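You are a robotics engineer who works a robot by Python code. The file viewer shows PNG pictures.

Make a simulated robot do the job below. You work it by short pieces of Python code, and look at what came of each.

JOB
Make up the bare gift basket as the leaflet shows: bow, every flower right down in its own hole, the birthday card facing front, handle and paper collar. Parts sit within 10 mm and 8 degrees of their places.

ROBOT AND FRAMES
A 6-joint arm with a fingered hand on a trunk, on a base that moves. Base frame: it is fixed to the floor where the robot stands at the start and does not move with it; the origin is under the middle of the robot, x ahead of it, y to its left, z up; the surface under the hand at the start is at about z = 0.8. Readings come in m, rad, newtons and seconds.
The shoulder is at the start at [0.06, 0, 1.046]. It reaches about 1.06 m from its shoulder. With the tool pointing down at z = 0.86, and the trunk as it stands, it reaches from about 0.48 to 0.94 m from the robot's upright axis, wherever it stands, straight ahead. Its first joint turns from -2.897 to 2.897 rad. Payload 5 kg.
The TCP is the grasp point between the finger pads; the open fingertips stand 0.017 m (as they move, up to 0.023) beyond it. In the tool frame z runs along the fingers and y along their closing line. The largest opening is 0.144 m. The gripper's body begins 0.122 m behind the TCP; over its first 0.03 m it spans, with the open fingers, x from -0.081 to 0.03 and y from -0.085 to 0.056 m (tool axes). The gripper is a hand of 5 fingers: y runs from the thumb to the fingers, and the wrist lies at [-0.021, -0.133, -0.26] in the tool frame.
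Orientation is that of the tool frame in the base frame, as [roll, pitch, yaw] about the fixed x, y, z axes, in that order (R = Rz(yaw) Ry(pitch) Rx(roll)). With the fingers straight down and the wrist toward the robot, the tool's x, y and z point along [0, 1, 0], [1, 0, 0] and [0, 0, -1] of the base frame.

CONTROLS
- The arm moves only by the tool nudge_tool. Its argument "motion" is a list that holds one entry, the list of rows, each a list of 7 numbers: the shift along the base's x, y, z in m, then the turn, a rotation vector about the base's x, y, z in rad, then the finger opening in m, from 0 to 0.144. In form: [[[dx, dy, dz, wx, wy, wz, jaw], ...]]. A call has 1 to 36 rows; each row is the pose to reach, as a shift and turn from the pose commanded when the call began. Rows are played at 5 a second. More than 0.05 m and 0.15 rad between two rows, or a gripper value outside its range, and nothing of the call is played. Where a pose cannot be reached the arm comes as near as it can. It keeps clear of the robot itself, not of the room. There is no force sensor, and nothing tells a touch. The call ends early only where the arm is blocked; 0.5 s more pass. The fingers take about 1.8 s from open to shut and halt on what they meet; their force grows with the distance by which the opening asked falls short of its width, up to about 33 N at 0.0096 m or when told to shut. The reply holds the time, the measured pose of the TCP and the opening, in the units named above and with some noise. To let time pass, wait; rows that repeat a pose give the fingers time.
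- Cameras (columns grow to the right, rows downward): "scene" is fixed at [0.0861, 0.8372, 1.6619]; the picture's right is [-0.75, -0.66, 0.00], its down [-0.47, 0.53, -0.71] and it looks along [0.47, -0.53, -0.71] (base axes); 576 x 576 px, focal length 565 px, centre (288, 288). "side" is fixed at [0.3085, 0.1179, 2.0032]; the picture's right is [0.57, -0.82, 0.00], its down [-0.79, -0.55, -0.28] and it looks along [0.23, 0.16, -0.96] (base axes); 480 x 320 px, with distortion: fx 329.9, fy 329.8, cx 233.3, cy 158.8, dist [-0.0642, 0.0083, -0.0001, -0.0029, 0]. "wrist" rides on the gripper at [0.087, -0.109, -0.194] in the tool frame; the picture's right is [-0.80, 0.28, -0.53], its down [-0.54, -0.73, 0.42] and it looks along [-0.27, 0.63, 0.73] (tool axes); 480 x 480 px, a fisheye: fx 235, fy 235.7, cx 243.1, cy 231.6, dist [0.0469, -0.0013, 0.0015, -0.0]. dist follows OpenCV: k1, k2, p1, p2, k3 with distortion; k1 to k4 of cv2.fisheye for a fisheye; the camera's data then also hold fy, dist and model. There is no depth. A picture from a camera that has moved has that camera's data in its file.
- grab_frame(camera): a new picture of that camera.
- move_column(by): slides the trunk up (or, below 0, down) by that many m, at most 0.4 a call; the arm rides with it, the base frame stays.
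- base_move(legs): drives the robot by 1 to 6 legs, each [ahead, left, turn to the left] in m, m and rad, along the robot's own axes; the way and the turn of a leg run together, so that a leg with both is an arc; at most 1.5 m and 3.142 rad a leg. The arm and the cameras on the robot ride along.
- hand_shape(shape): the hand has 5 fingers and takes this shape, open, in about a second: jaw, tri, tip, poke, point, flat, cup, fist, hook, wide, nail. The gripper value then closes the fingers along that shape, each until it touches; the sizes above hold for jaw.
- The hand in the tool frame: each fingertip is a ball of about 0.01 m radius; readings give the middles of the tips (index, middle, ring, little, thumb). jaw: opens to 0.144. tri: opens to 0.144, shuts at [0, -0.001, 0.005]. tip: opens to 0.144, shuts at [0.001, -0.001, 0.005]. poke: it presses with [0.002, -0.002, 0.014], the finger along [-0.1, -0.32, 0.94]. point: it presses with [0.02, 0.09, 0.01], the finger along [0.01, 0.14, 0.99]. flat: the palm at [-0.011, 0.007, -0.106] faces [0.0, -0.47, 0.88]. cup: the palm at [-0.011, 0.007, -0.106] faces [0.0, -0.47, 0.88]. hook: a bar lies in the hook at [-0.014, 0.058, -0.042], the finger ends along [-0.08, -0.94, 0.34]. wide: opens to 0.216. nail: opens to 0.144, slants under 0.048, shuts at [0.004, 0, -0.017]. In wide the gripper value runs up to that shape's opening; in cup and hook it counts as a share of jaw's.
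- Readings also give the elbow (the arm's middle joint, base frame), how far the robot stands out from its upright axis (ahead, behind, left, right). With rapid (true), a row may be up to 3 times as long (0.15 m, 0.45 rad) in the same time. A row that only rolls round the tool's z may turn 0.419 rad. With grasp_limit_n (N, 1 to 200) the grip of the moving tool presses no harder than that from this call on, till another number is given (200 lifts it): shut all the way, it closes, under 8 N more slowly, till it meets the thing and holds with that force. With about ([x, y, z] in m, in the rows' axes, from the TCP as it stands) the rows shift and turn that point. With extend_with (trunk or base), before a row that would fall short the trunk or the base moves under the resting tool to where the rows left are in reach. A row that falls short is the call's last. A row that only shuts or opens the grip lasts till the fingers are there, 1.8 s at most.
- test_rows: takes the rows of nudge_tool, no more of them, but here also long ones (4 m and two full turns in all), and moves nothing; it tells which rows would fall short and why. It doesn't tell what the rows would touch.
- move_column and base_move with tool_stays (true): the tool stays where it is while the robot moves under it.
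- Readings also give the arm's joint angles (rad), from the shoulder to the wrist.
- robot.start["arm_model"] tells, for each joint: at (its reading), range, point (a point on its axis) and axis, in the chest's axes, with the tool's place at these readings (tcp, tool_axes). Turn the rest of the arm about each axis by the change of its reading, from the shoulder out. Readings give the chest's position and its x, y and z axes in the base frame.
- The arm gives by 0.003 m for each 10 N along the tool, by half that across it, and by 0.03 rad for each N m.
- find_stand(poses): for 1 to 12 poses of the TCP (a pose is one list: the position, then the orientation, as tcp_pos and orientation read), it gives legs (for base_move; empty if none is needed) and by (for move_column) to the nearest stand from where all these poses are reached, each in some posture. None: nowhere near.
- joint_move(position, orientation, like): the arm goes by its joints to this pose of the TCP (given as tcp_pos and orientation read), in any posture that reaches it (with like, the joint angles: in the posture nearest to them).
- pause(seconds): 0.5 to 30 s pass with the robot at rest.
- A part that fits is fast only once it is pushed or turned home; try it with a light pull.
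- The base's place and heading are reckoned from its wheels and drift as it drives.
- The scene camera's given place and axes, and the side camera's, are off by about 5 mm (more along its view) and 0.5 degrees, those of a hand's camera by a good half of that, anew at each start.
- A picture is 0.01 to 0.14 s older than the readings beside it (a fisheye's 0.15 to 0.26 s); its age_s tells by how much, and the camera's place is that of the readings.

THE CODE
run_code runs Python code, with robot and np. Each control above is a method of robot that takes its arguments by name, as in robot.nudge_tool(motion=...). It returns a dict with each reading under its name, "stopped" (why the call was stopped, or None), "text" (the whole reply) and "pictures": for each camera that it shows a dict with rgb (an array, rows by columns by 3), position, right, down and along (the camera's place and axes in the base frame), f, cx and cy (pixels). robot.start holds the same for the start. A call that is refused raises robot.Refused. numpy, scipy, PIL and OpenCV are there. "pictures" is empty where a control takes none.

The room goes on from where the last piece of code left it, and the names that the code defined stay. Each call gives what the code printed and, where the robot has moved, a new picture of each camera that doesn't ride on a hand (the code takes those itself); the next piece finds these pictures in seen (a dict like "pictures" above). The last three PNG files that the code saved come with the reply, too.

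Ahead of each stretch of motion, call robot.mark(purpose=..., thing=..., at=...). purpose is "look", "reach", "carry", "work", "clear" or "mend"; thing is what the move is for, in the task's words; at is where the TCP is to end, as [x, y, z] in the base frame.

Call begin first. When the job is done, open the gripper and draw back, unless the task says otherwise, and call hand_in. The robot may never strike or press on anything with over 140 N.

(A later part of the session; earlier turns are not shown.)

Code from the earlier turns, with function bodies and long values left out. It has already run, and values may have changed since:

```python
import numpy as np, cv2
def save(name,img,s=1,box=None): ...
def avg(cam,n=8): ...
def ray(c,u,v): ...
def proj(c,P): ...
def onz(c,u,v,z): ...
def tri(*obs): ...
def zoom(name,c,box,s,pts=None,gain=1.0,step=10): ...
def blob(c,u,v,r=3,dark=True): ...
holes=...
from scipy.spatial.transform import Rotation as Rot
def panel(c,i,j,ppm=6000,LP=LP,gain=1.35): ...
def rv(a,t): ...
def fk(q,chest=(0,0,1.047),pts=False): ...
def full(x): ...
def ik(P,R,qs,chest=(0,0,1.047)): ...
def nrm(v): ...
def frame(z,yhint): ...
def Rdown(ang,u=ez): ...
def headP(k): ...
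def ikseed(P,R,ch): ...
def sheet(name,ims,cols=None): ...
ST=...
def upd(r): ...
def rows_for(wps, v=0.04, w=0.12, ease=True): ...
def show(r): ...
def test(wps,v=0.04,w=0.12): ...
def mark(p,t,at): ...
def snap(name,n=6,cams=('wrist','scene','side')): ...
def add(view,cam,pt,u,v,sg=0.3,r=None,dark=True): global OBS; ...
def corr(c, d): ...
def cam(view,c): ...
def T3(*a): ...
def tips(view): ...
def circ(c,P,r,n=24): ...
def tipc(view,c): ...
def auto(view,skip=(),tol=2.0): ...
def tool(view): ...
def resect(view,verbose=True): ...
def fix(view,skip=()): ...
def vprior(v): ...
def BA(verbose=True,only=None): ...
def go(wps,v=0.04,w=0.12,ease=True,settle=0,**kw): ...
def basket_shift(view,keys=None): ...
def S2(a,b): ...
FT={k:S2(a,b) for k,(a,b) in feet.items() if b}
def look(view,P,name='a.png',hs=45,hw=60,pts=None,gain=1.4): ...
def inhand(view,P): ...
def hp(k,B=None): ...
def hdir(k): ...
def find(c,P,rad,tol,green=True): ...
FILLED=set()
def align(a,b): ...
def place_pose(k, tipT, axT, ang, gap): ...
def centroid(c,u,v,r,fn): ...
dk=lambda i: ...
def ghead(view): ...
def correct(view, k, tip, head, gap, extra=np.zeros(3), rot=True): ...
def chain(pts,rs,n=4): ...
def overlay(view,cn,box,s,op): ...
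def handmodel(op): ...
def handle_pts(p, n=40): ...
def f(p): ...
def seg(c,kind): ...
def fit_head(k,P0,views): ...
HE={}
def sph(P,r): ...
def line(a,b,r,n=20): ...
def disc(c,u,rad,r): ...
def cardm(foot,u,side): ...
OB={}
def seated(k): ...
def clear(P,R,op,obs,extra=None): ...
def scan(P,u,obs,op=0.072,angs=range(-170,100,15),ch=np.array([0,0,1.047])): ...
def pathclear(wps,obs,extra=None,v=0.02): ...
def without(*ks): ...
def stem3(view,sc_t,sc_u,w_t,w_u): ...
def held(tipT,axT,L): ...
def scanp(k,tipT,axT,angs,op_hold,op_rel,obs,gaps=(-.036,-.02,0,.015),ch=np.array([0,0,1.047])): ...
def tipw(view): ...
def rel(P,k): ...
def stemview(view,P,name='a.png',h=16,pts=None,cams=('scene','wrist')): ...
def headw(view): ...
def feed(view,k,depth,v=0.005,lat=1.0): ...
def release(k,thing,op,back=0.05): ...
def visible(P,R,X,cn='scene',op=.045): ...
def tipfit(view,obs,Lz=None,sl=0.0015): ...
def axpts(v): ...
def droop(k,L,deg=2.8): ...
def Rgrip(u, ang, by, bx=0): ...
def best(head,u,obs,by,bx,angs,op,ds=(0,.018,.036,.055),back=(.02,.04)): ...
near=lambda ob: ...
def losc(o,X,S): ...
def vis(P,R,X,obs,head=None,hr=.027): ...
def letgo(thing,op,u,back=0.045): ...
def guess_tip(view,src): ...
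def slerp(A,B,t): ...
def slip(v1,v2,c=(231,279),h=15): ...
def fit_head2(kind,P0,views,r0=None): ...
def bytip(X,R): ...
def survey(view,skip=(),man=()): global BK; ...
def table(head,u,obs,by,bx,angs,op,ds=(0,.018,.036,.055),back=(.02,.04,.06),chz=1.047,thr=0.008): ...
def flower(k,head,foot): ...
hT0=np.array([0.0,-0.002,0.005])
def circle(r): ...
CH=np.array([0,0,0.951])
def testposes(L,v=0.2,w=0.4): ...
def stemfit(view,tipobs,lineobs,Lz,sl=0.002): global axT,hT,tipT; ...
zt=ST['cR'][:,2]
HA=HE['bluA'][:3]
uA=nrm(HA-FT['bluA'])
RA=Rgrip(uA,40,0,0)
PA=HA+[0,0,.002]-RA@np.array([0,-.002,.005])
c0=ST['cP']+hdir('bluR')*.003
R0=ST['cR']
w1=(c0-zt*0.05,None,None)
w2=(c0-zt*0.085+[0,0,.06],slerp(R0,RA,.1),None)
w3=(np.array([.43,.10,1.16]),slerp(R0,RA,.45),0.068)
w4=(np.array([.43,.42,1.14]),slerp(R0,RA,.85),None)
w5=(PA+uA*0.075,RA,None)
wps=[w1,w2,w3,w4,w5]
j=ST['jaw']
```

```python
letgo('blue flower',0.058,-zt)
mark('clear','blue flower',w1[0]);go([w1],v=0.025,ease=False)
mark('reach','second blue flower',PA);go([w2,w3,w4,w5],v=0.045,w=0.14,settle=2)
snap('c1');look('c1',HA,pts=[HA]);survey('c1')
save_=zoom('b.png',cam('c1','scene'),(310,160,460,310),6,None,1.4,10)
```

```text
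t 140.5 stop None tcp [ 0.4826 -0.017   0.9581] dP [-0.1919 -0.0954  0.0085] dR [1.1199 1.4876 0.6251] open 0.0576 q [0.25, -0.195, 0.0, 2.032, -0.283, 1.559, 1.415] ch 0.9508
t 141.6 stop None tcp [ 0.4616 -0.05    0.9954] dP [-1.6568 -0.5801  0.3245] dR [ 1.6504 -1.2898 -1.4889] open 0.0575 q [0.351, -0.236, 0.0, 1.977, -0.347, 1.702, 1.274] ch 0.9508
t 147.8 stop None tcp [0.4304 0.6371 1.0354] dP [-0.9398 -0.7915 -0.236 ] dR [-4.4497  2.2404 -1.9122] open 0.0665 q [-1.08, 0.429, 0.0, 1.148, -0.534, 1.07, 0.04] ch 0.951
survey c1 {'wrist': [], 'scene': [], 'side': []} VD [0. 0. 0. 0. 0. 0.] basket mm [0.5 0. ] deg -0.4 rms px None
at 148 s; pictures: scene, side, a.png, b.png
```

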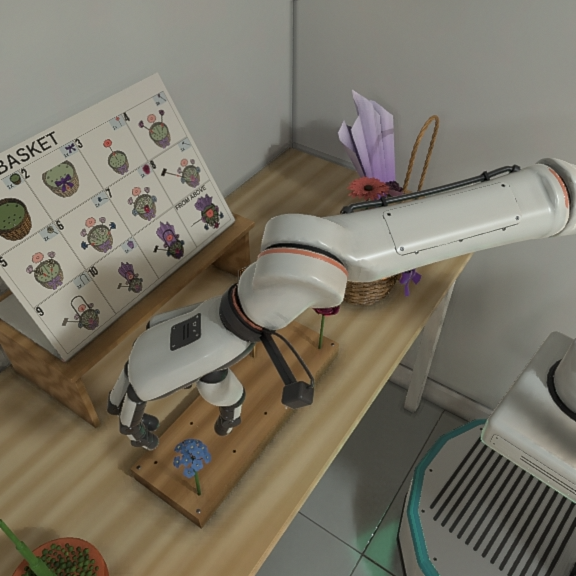

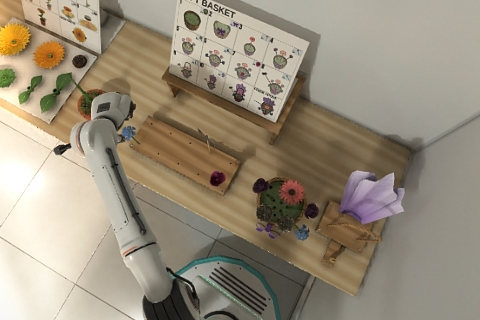

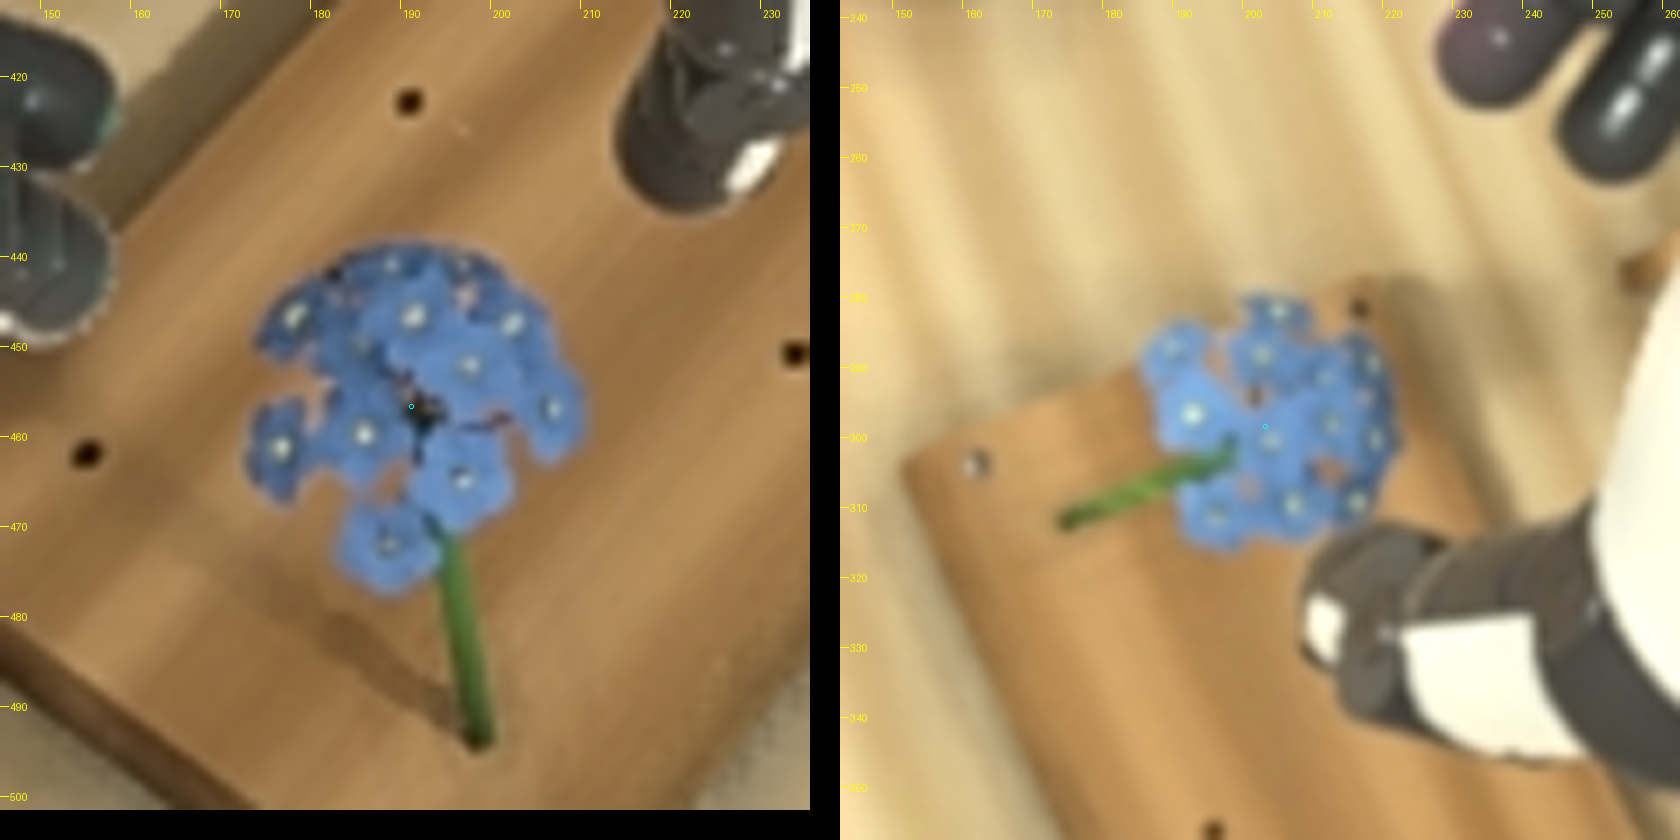

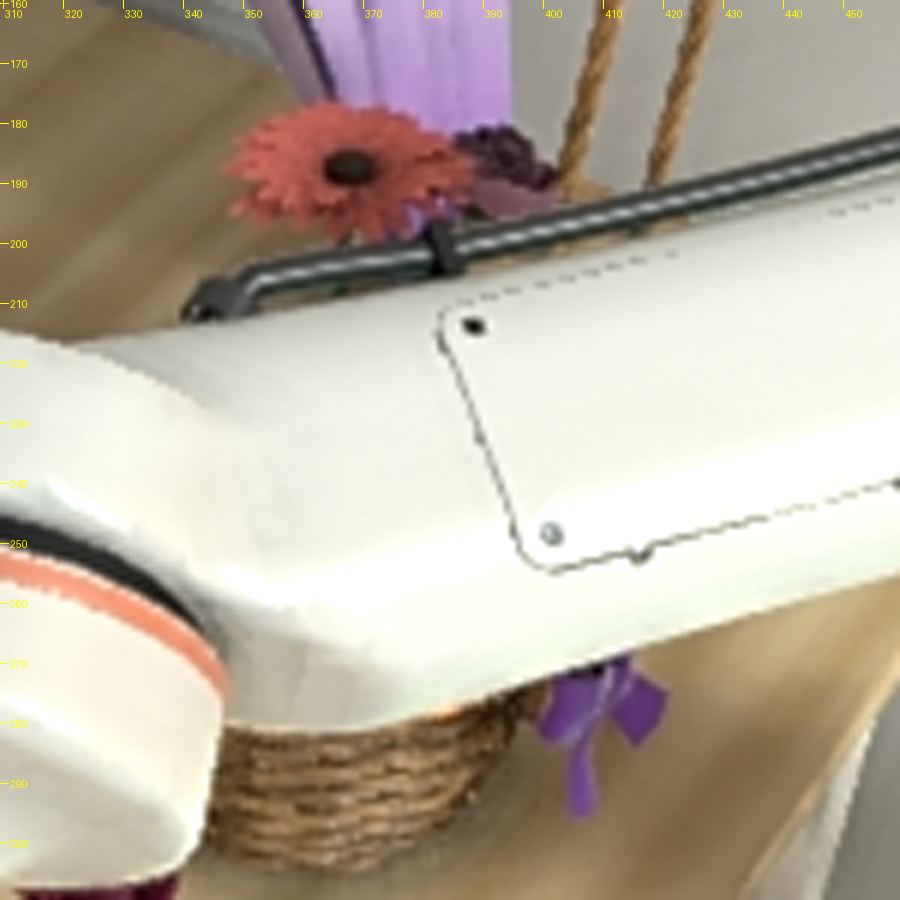

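```python
x,e=fit_head('bluA',HA,[('c1','wrist'),('c1','scene'),('c1','side')]);print(x,e,x[:3]-HA)
ims=[zoom(None,cam(v,'side'),(245,165,325,245),8,None,1.6,10) for v in('b6','b8','c1')];sheet('b.png',ims)
```

```text
[0.4346 0.6369 0.9542 0.0225 0.0248] 2.3416145481002792 [-0.0001  0.0003  0.0005]
at 148 s; pictures: b.png
```

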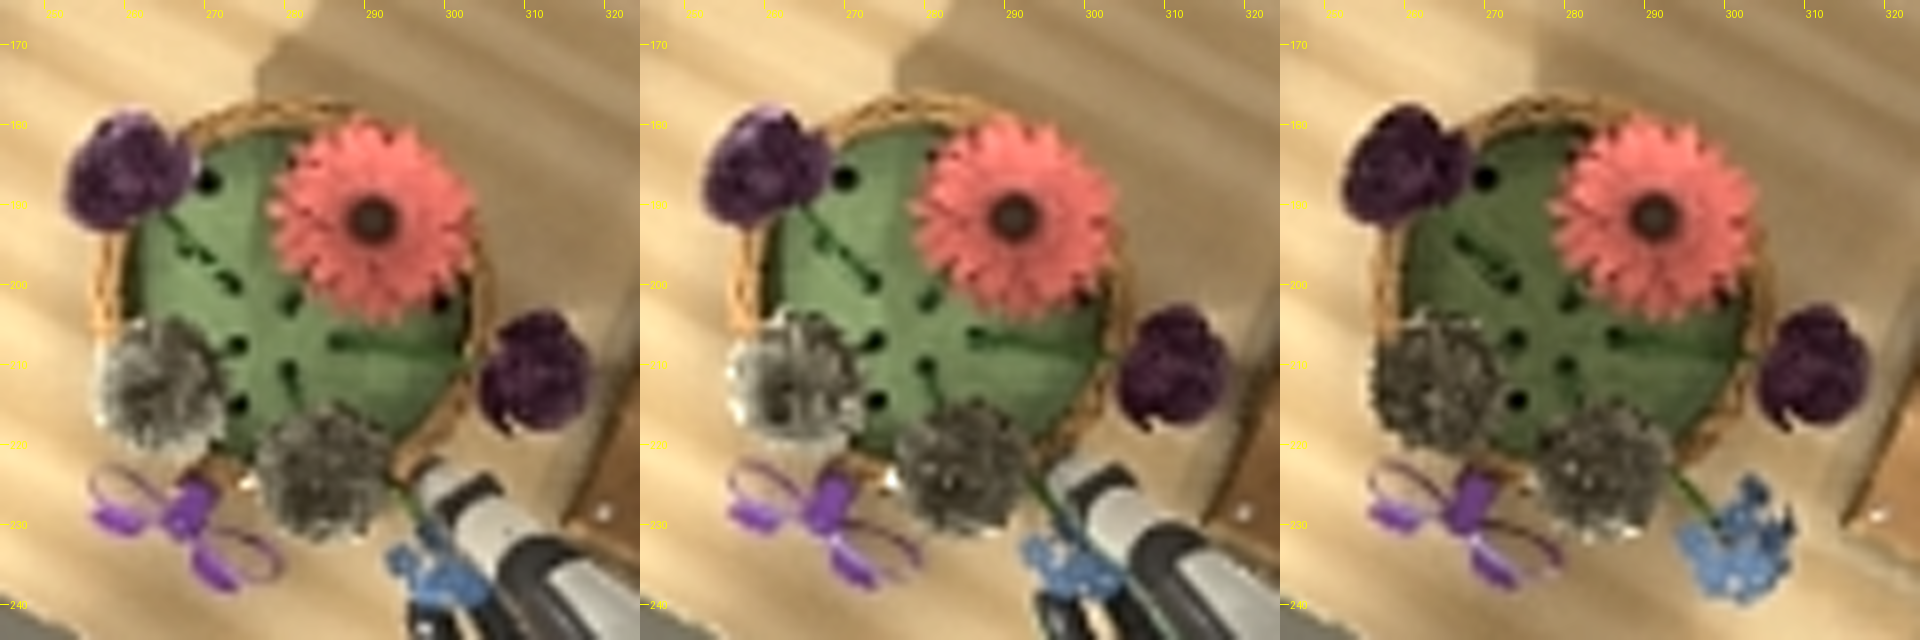

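```python
mark('reach','second blue flower',PA)
go([(PA,RA,None)],v=0.025,settle=1)
go([(None,None,0.0)],grasp_limit_n=6)
snap('c2');look('c2',HA,pts=[HA])
```

```text
t 149.3 stop None tcp [0.4357 0.637  0.9615] dP [-0.0863 -1.1011  0.7318] dR [-4.4497  2.2404 -1.9122] open 0.0665 q [-1.072, 0.438, 0.0, 1.319, -0.508, 0.862, 0.154] ch 0.951
t 151.0 stop None tcp [0.4355 0.6371 0.9616] dP [-0.2863 -1.0011  0.8318] dR [-4.4497  2.2404 -1.9122] open 0.0427 q [-1.072, 0.438, 0.0, 1.319, -0.51, 0.864, 0.154] ch 0.951
at 151 s; pictures: scene, side, a.png
```

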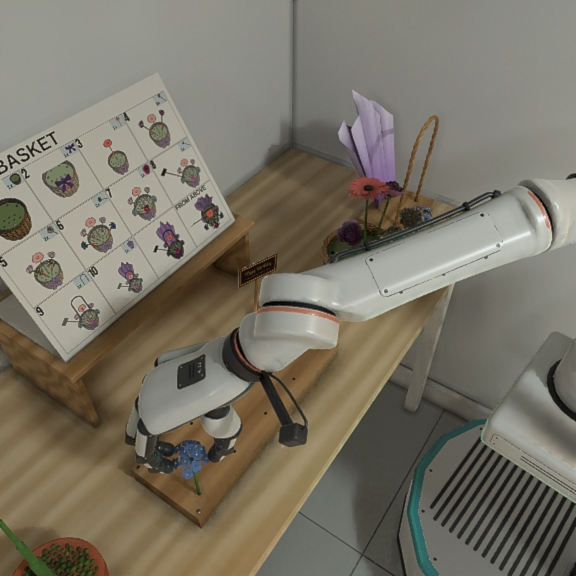

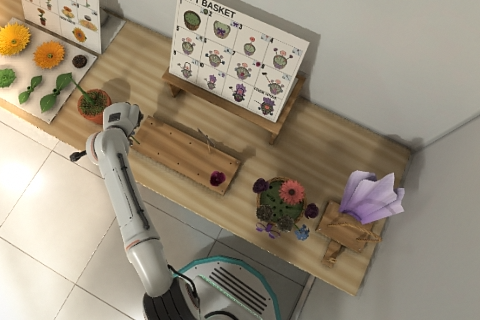

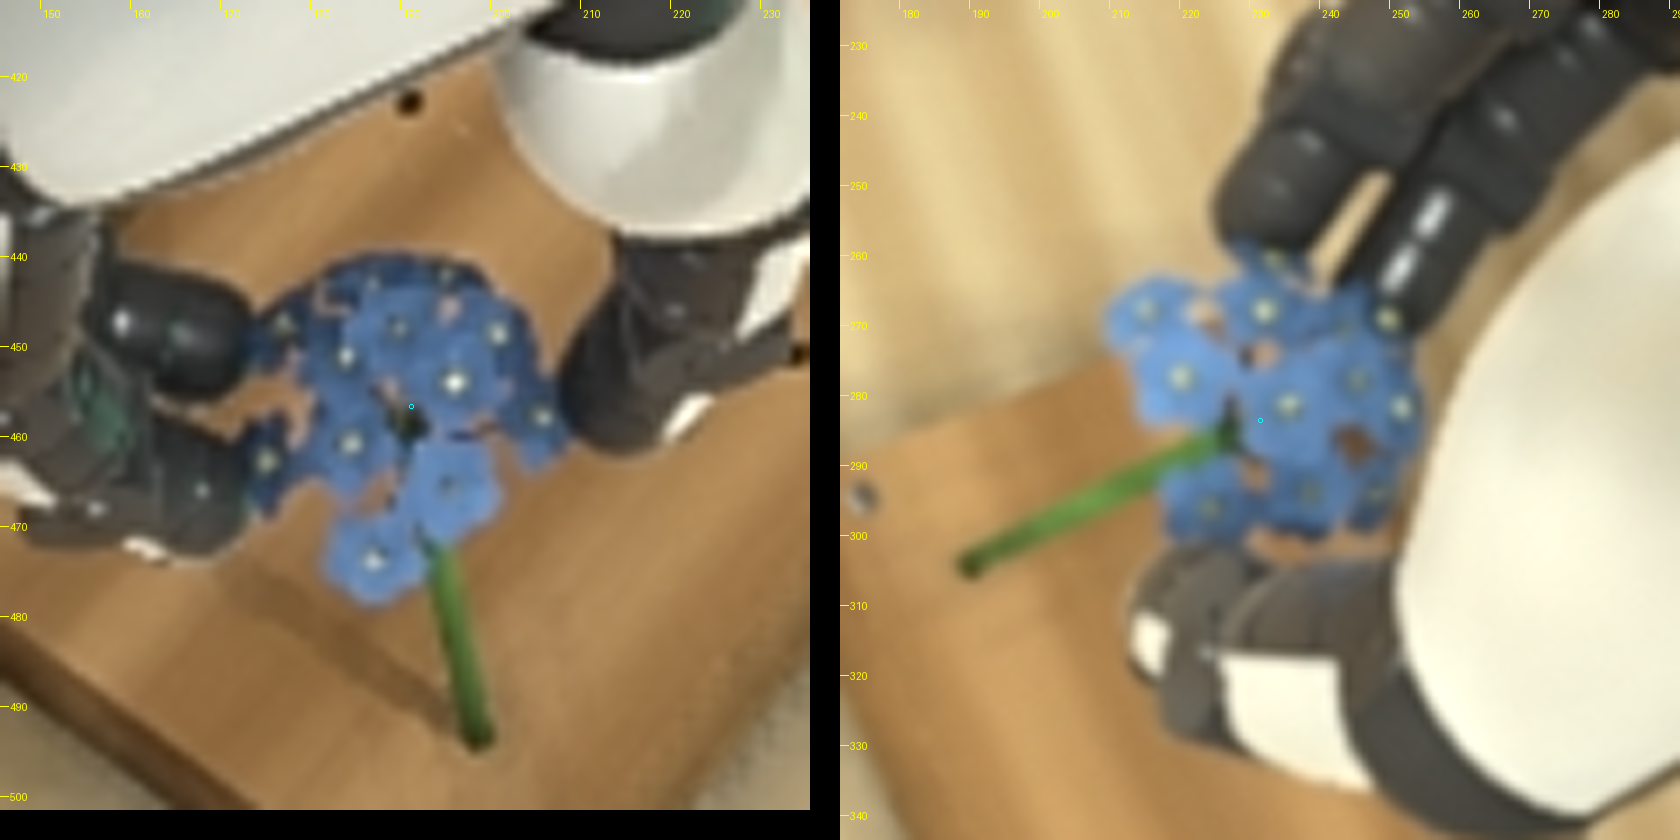

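```python
k='bluL'
mark('carry','second blue flower',hp(k)+hdir(k)*0.11)
go([(PA+uA*0.045,None,None),(PA+uA*0.045+[0,-0.005,0.055],None,None)],v=0.022,settle=2)
snap('c3');slip('c2','c3',(236,282))
hT=np.array([0.001,-0.0015,0.005]);tipT=hT+np.array([0,0,0.152]);axT=nrm(hT-tipT)
stemview('c3',tipw('c3'),h=24,pts=[tipw('c3')])
```

```text
t 152.7 stop None tcp [0.4322 0.6327 1.0604] dP [-0.9184 -0.2753 -0.2888] dR [-4.3993  0.8233  0.1282] open 0.042 q [-1.072, 0.428, 0.0, 1.091, -0.541, 1.14, -0.009] ch 0.9509
head slip px [-0.5  0. ] 0.77
at 153 s; pictures: scene, side, a.png
```

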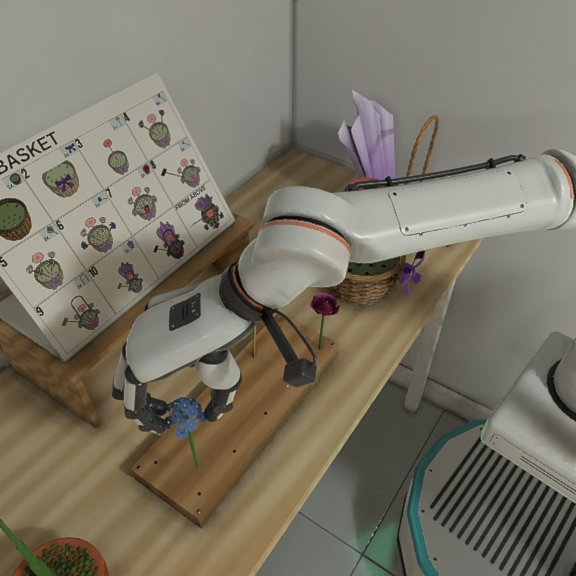

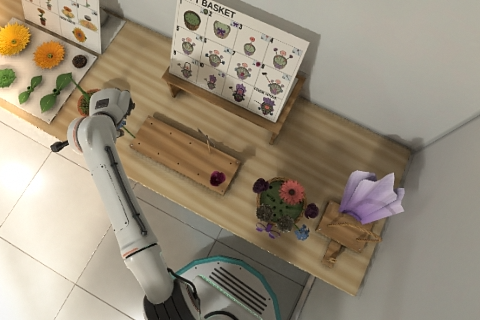

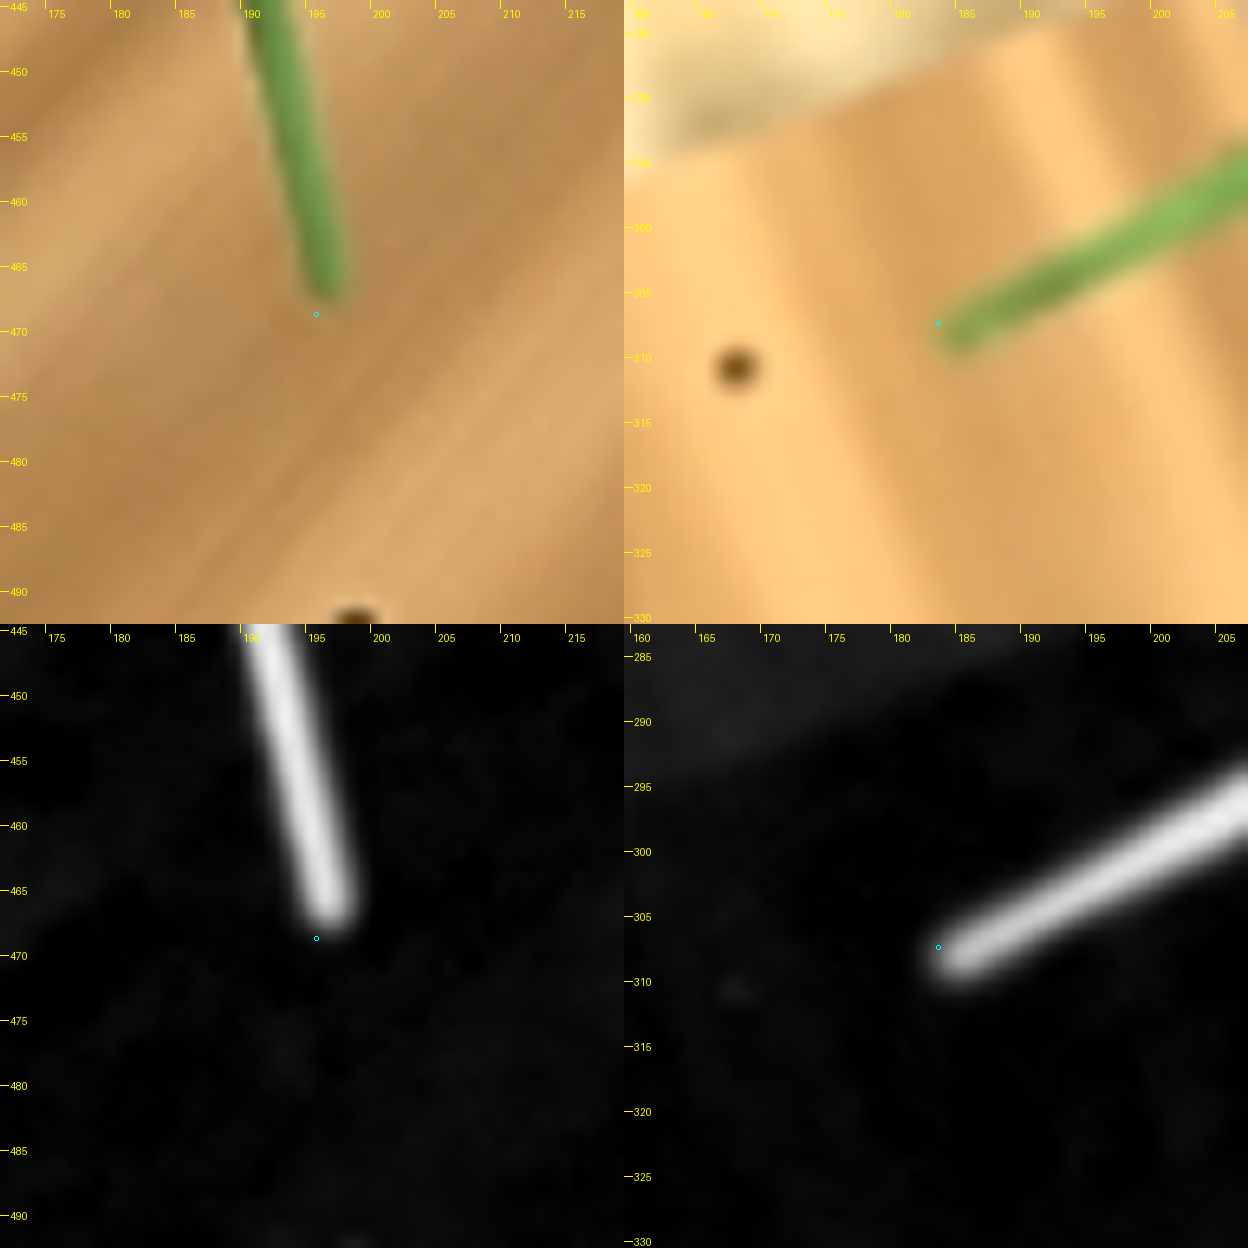

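```python
tipT=tipfit('c3',{'scene':(196.7,466.7),'wrist':(184.6,308.2)},0.152);axT=nrm(hT-tipT)
OB.pop('rbluA',None)
scanp(k,tipT,axT,range(20,70,10),0.043,0.058,OB,gaps=(-.045,-.02,0,.018),ch=CH)
Ph,Rh=place_pose(k,tipT,axT,40,0.018);R0=ST['cR'];u=hdir(k)
print(Ph,Ph+Rh@tipT)
wps=[(np.array([.40,.50,1.12]),slerp(R0,Rh,.25),None),(np.array([.385,.33,1.13]),slerp(R0,Rh,.7),None),(Ph+u*0.06,Rh,None),(Ph,Rh,None)]
pathclear(wps,OB,held(tipT,axT,.14));test(wps)
```

```text
tip inhand [-0.0009 -0.0026  0.1555] res [-0.4  0.8  0.6  0.8 -1. ] gap 284.6 lateral [  56.9  385.3 -190.7] mm
20 -4.3 purL | -2.5 purL | ik 0
30 2.6 purL | 5.8 purL | ik 0
40 5.2 purL | 12.9 purL | ik 0
50 4.9 carL | 6.3 carL | ik 0
60 -1.7 carL | -0.7 carL | ik 0
[0.4348 0.1942 1.0112] [0.5022 0.1238 0.8901]
min clearance 0.0071 rim at 25 / 26 [0.4348 0.1942 1.0112]
14 every row is in reach
fingertips at the last pose, as now bent (base frame): [[0.45, 0.221, 0.998], [0.466, 0.208, 1.013], [0.409, 0.211, 1.105], [0.416, 0.205, 1.122], [0.413, 0.168, 1.009]]
at 153 s; pictures: scene, side
```

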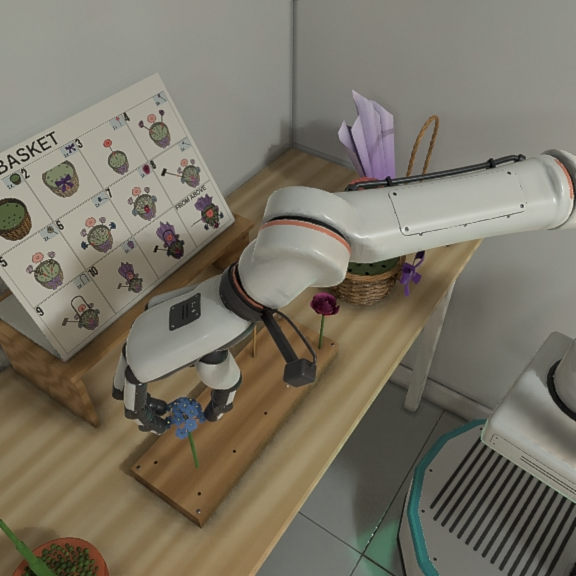

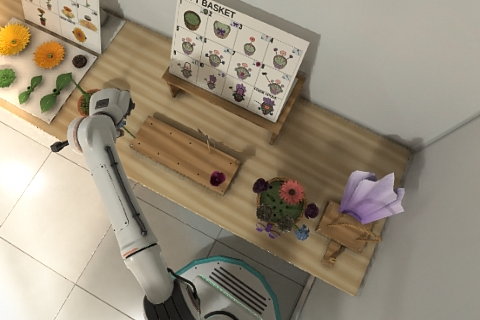

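```python
scanp(k,tipT,axT,(42,44,46),0.043,0.058,OB,gaps=(-.046,-.02,0,.018),ch=CH)
Ph,Rh=place_pose(k,tipT,axT,44,0.018)
wps=[(np.array([.39,.50,1.14]),slerp(R0,Rh,.25),None),(np.array([.375,.33,1.15]),slerp(R0,Rh,.7),None),(Ph+u*0.07,Rh,None),(Ph,Rh,None)]
pathclear(wps,{a:OB[a] for a in('rred','rcard')},held(tipT,axT,.14));pathclear(wps,{a:OB[a] for a in('purL','carL','gerb')},held(tipT,axT,.14));t=test(wps,v=0.03,w=0.08)
```

```text
42 5.2 purL | 12.0 carL | ik 0
44 5.9 purL | 10.6 carL | ik 0
46 6.0 purL | 9.2 carL | ik 0
min clearance 0.0431 rred at 26 / 27 [0.4348 0.1943 1.0112]
min clearance 0.0257 carL at 26 / 27 [0.4348 0.1943 1.0112]
19 every row is in reach
fingertips at the last pose, as now bent (base frame): [[0.449, 0.221, 0.996], [0.465, 0.21, 1.012], [0.411, 0.212, 1.105], [0.418, 0.208, 1.122], [0.415, 0.167, 1.01]]
at 153 s; pictures: scene, side
```

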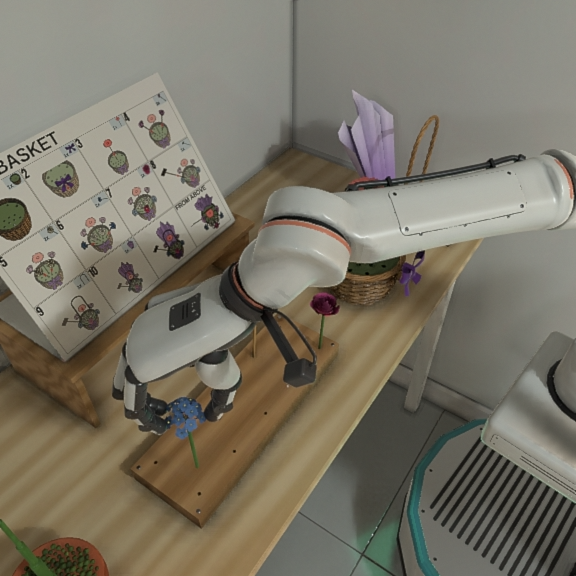

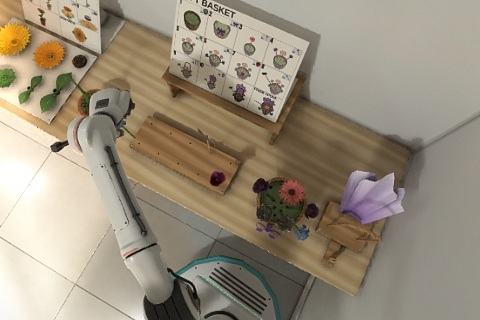

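```python
Ph,Rh=place_pose(k,tipT,axT,44,0.022)
wps[-1]=(Ph,Rh,None)
mark('carry','second blue flower',Ph-u*0.067)
go(wps,v=0.03,w=0.08,settle=2)
snap('c4');slip('c3','c4',(236,282));survey('c4',skip=(k,))
stemview('c4',tipw('c4'),h=20,pts=[tipw('c4'),hp(k)])
```

```text
t 157.9 stop None tcp [0.4322 0.1955 1.0141] dP [-0.7988 -0.6044 -0.1746] dR [-1.982   0.3846 -3.1201] open 0.0418 q [-0.815, -0.511, 0.0, 2.271, -0.949, 0.93, -0.202] ch 0.9517
head slip px [0. 0.] 0.83
survey c4 {'wrist': [], 'scene': ['colL'], 'side': []} VD [0. 0. 0. 0. 0. 0.] basket mm [0.5 0.3] deg -0.3 rms px 0.01
at 158 s; pictures: scene, side, a.png
```

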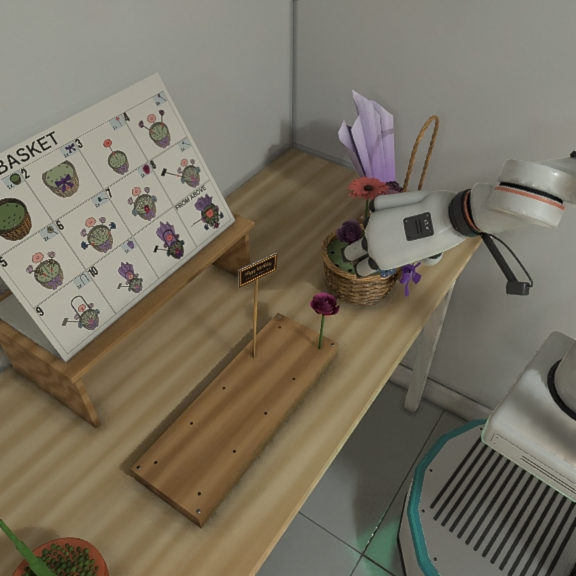

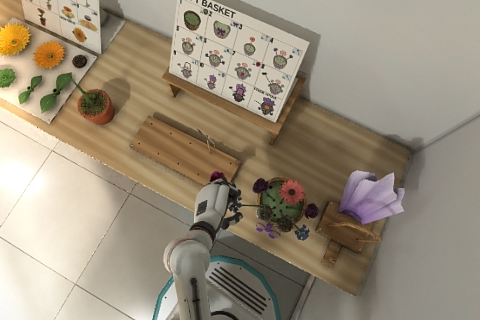

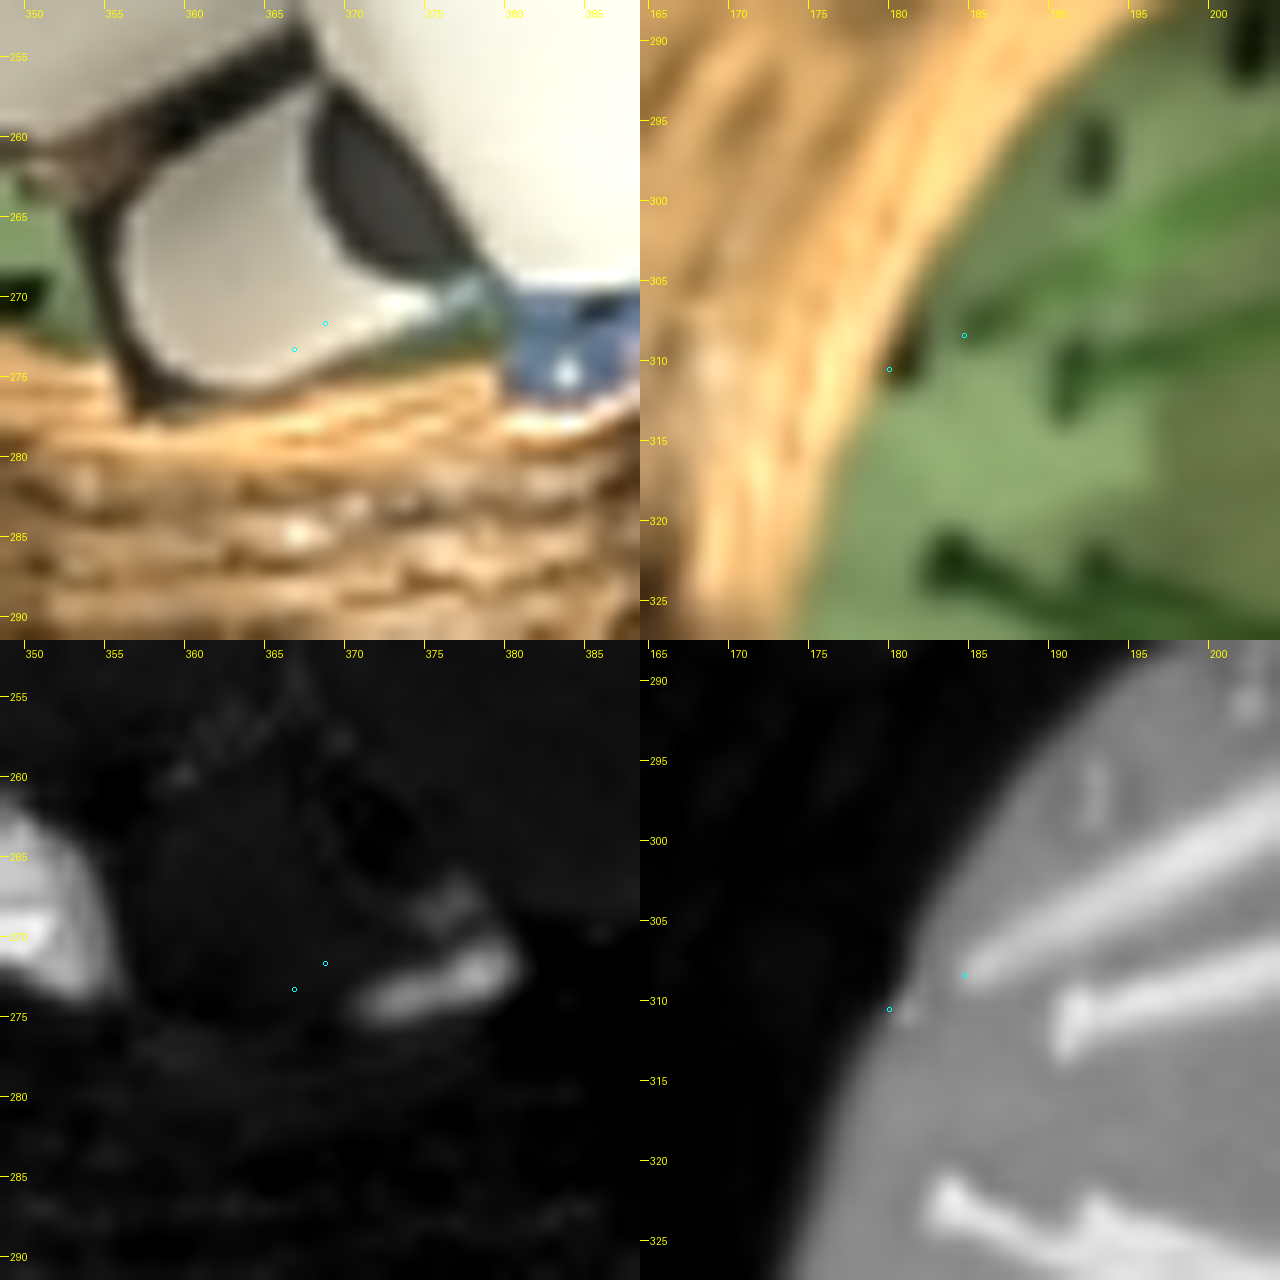

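```python
pts=[hp(a) for a in holes]+[tipw('c4')]
ims=[zoom(None,cam('c4','wrist'),(170,270,240,340),12,pts,1.6,5),zoom(None,cam('c4','side'),(245,170,315,240),12,pts+[headw('c4')],1.6,5)];sheet('a.png',ims)
for a in holes: print(a,proj(cam('c4','wrist'),hp(a)).round(1),proj(cam('c4','side'),hp(a)).round(1))
```

```text
gerb [192.2 324.9] [280.3 202.5]
purL [190.7 312.6] [273.3 199.9]
purR [192.  337.7] [286.5 206.7]
carL [183.  323.9] [274.  207.2]
carR [183.9 336.2] [280.3 210.5]
bluL [180.1 310.6] [266.3 205.1]
bluR [182.9 350.5] [286.6 215.5]
red [174.4 335.3] [274.2 214.8]
card [192.3 298.7] [267.6 195.2]
hanL [202.3 290.9] [269.8 186.9]
hanR [203.9 343.8] [298.8 201.7]
colL [211.3 302.2] [281.5 183.9]
colR [211.5 324.3] [294.  190.3]
at 158 s; pictures: a.png
```

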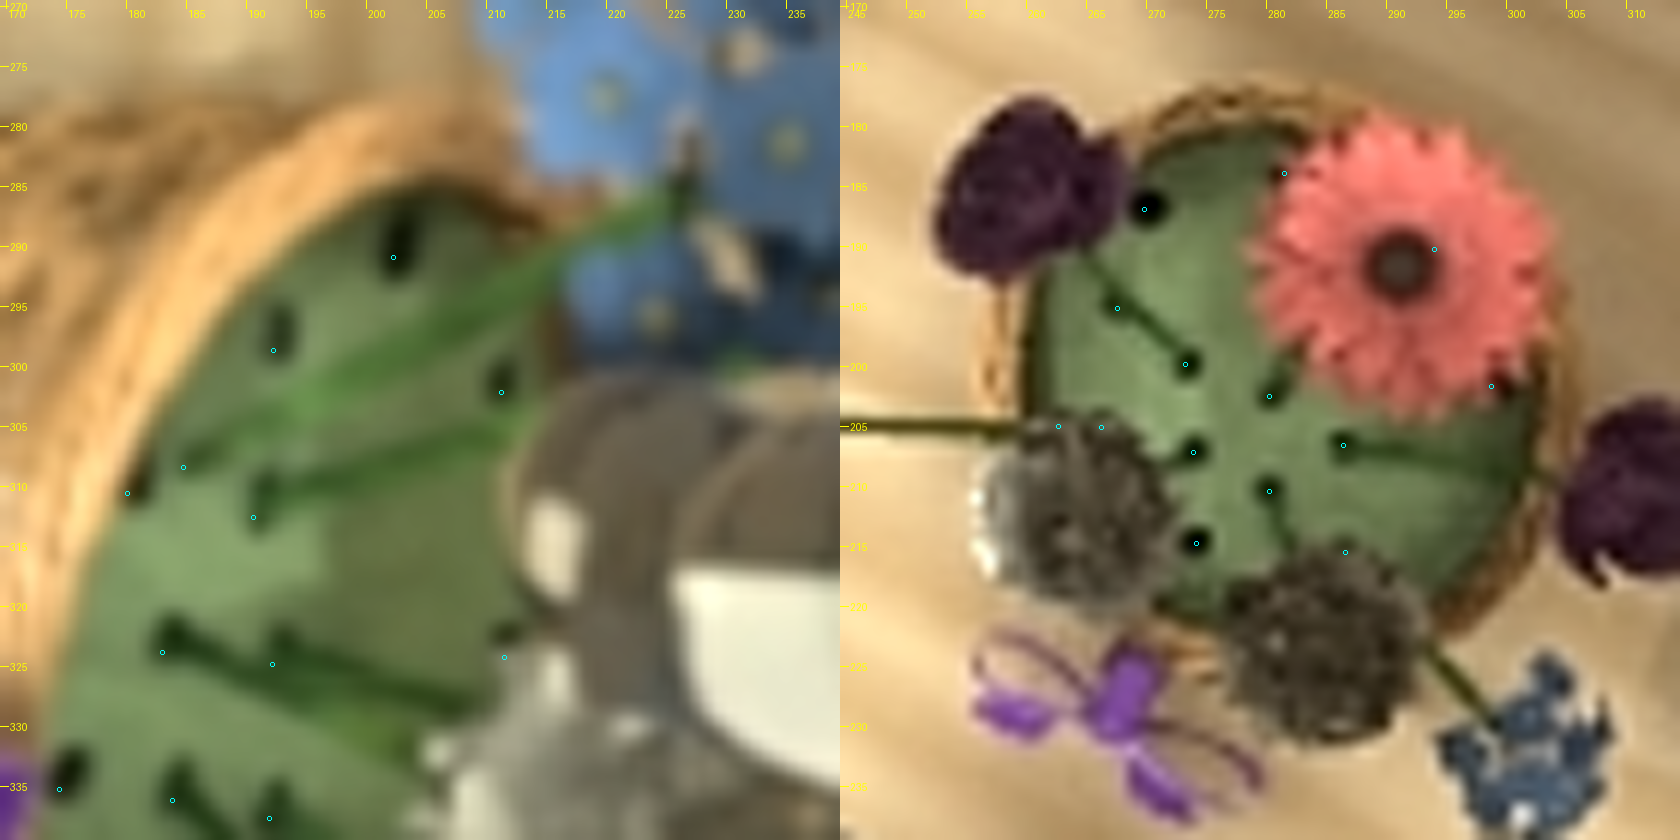

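```python
man=[('wrist','hanL',(202.6,289.7)),('wrist','card',(192.7,297.3)),('wrist','colL',(211.4,301.3)),('wrist','red',(175.2,334.0)),('wrist','purL',(191.2,311.3)),('wrist','carL',(183.6,322.8)),('side','hanL',(270.1,186.8)),('side','red',(274.1,214.8)),('side','carL',(273.9,207.2)),('side','carR',(280.2,210.3)),('side','purL',(273.4,199.8))]
survey('c4',skip=(k,),man=man)
stemfit('c4',{'wrist':(184.7,308.3)},{'side':[(246,204.9),(252,205.05),(258,205.3)],'wrist':[(204,298.5),(220,289.0)]},0.151)
print(proj(cam('c4','wrist'),hp(k)))
```

```text
survey c4 {'wrist': ['hanL', 'card', 'colL', 'red', 'purL', 'carL'], 'scene': ['colL'], 'side': ['hanL', 'red', 'carL', 'carR', 'purL']} VD [-0.4  0.7 -0.5 -2.6 -0.   0.9] basket mm [0.6 0.5] deg -0.4 rms px 0.13
tip [-0.001  -0.0021  0.1566] head [0.0018 0.0003 0.0054] L 0.1513 res [ 0.2  0.1  0.2  0.4  0.8 -0.4  0.4  0.3 -0.   0.8 -0.7] gap 21.3 lateral [-0.7 -1.5  0.5] mm
[180.6178 309.3393]
at 158 s; pictures: none, as the robot has not moved
```

```python
P,R=correct('c4',k,tipw('c4'),headw('c4'),0.004)
mark('carry','second blue flower',P-u*0.049)
go([(P,R,None)],v=0.007,settle=2)
snap('c5');slip('c4','c5',(236,282))
pts=[hp(a) for a in holes]+[tipw('c5')]
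ims=[zoom(None,cam('c5','wrist'),(170,270,240,340),12,pts,1.6,5),zoom(None,cam('c5','side'),(245,170,315,240),12,pts+[headw('c5')],1.6,5)];sheet('a.png',ims)
for a in holes: print(a,proj(cam('c5','wrist'),hp(a)).round(1),proj(cam('c5','side'),hp(a)).round(1))
stemview('c5',tipw('c5'),'b.png',h=14,pts=[tipw('c5'),hp(k)],cams=('wrist',))
```

```text
t 158.9 stop None tcp [0.4406 0.1867 1.0016] dP [-0.4193 -1.2902  0.3453] dR [-3.5145 -2.7811  1.0789] open 0.0418 q [-0.766, -0.52, 0.0, 2.309, -0.915, 0.848, -0.202] ch 0.9517
head slip px [0. 0.] 0.97
gerb [195.  323.4] [280.2 202.5]
purL [193.4 310.5] [273.3 199.8]
purR [194.7 336.9] [286.4 206.6]
carL [185.6 322.1] [274.  207.2]
carR [186.5 335.1] [280.2 210.4]
bluL [182.6 308.1] [266.3 205. ]
bluR [185.4 350.2] [286.5 215.5]
red [176.7 334. ] [274.2 214.7]
card [195.1 295.9] [267.6 195.1]
hanL [205.2 288.2] [269.9 186.8]
hanR [206.7 343.4] [298.8 201.7]
colL [214.2 300.2] [281.6 183.9]
colR [214.5 323.3] [294.  190.3]
at 159 s; pictures: scene, side, a.png, b.png
```

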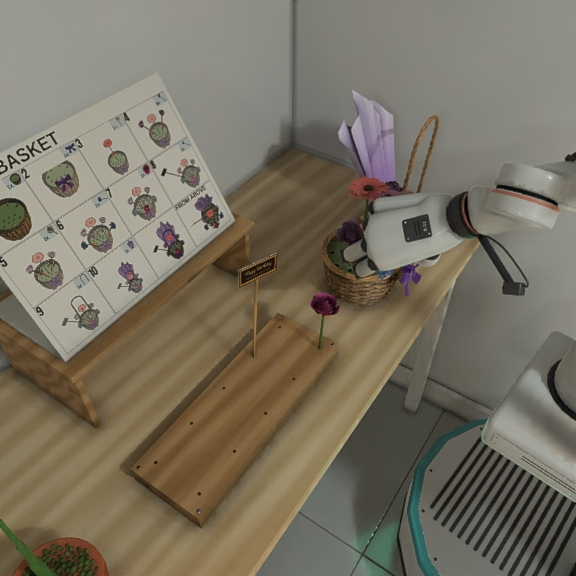

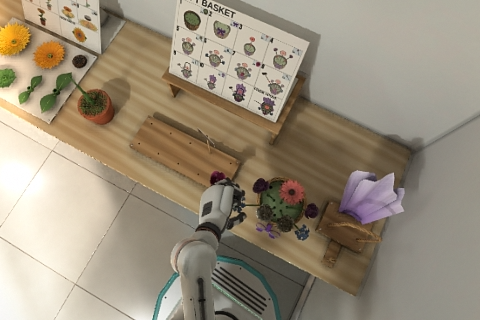

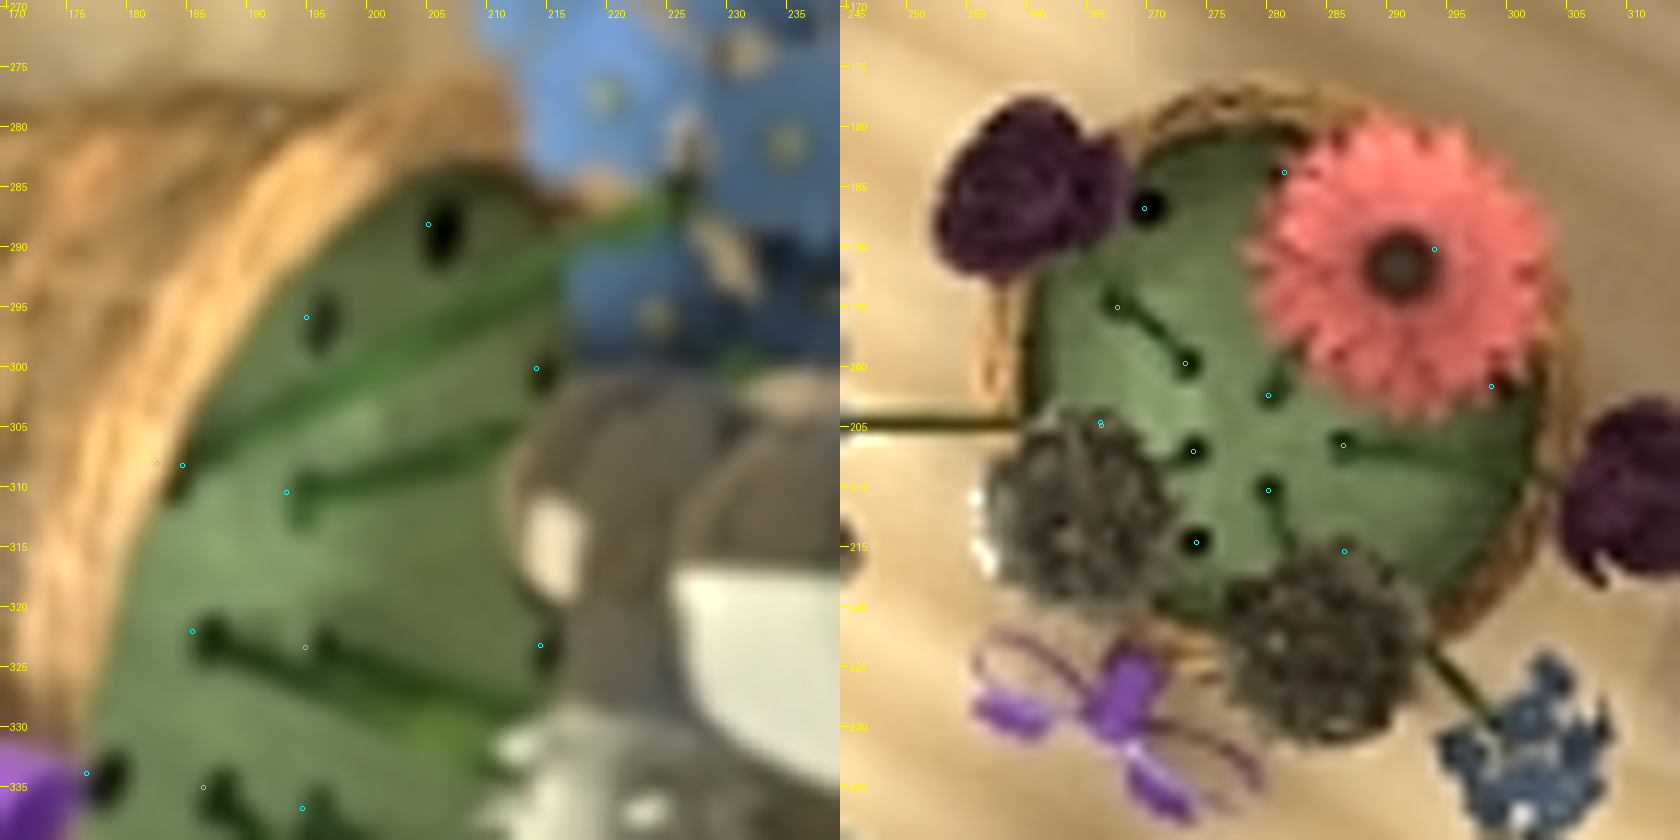

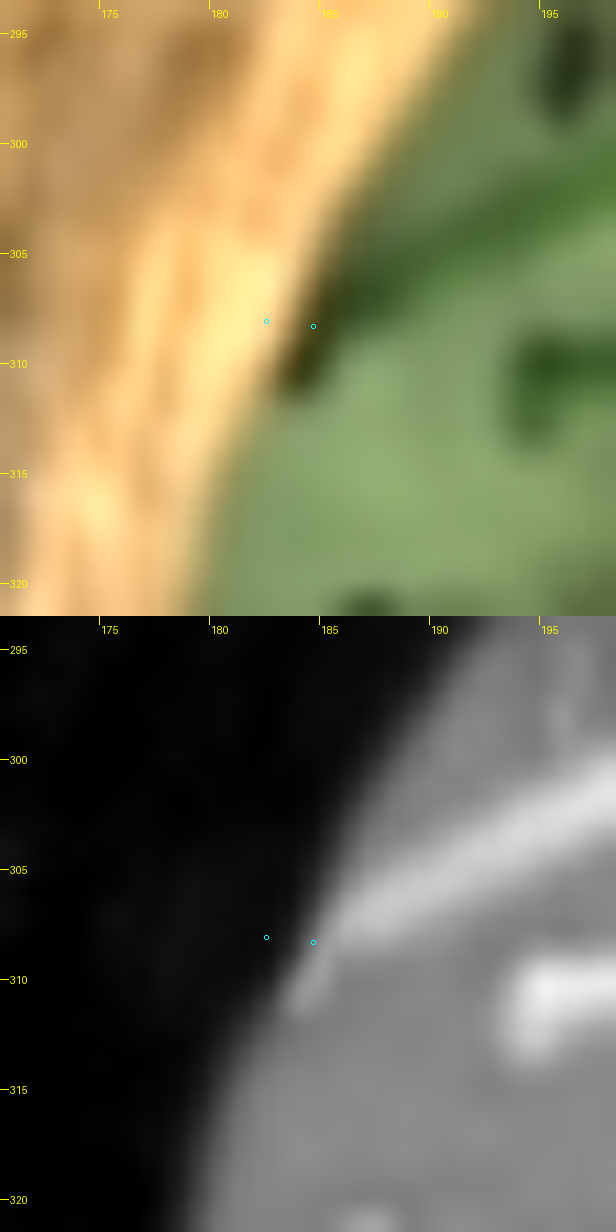

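```python
man=[('wrist','hanL',(206.4,288.8)),('wrist','card',(196.3,296.5)),('wrist','red',(178.5,334.5)),('wrist','purL',(194.7,311.1)),('wrist','carL',(187.0,322.7)),('side','hanL',(270.1,186.8)),('side','red',(274.1,214.8)),('side','carL',(273.9,207.2)),('side','carR',(280.2,210.3)),('side','purL',(273.4,199.8))]
survey('c5',skip=(k,),man=man);print(rel(tipw('c5'),k),proj(cam('c5','wrist'),hp(k)),proj(cam('c5','side'),[tipw('c5'),.5*(tipw('c5')+headw('c5'))]))
feed('c5',k,0.018)
snap('c6');print('lag',(ST['P']-ST['cP'])@u);slip('c5','c6',(236,282))
pts=[hp(a) for a in holes]
ims=[zoom(None,cam('c6','wrist'),(170,270,240,340),12,pts,1.6,5),zoom(None,cam('c6','side'),(245,170,315,240),12,pts+[headw('c6')],1.6,5)];sheet('a.png',ims)
```

```text
survey c5 {'wrist': ['hanL', 'card', 'red', 'purL', 'carL'], 'scene': [], 'side': ['hanL', 'red', 'carL', 'carR', 'purL']} VD [-0.7 -0.7 -0.2  1.3 -1.   1.8] basket mm [0.7 0.3] deg -0.5 rms px 0.1
gap 3.5 lateral [-0.1 -0.  -0. ] mm [184.0401 308.6911] [[265.7669 204.9818]
 [252.9996 205.0604]]
t 160.4 stop None tcp [0.4498 0.178  0.9843] dP [-0.8084 -0.3227 -0.2699] dR [-4.1212 -3.5739 -1.9216] open 0.0418 q [-0.716, -0.508, 0.0, 2.344, -0.894, 0.77, -0.194] ch 0.9517
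lag 4.725280929550015e-06
head slip px [0. 0.] 0.93
at 160 s; pictures: scene, side, a.png
```

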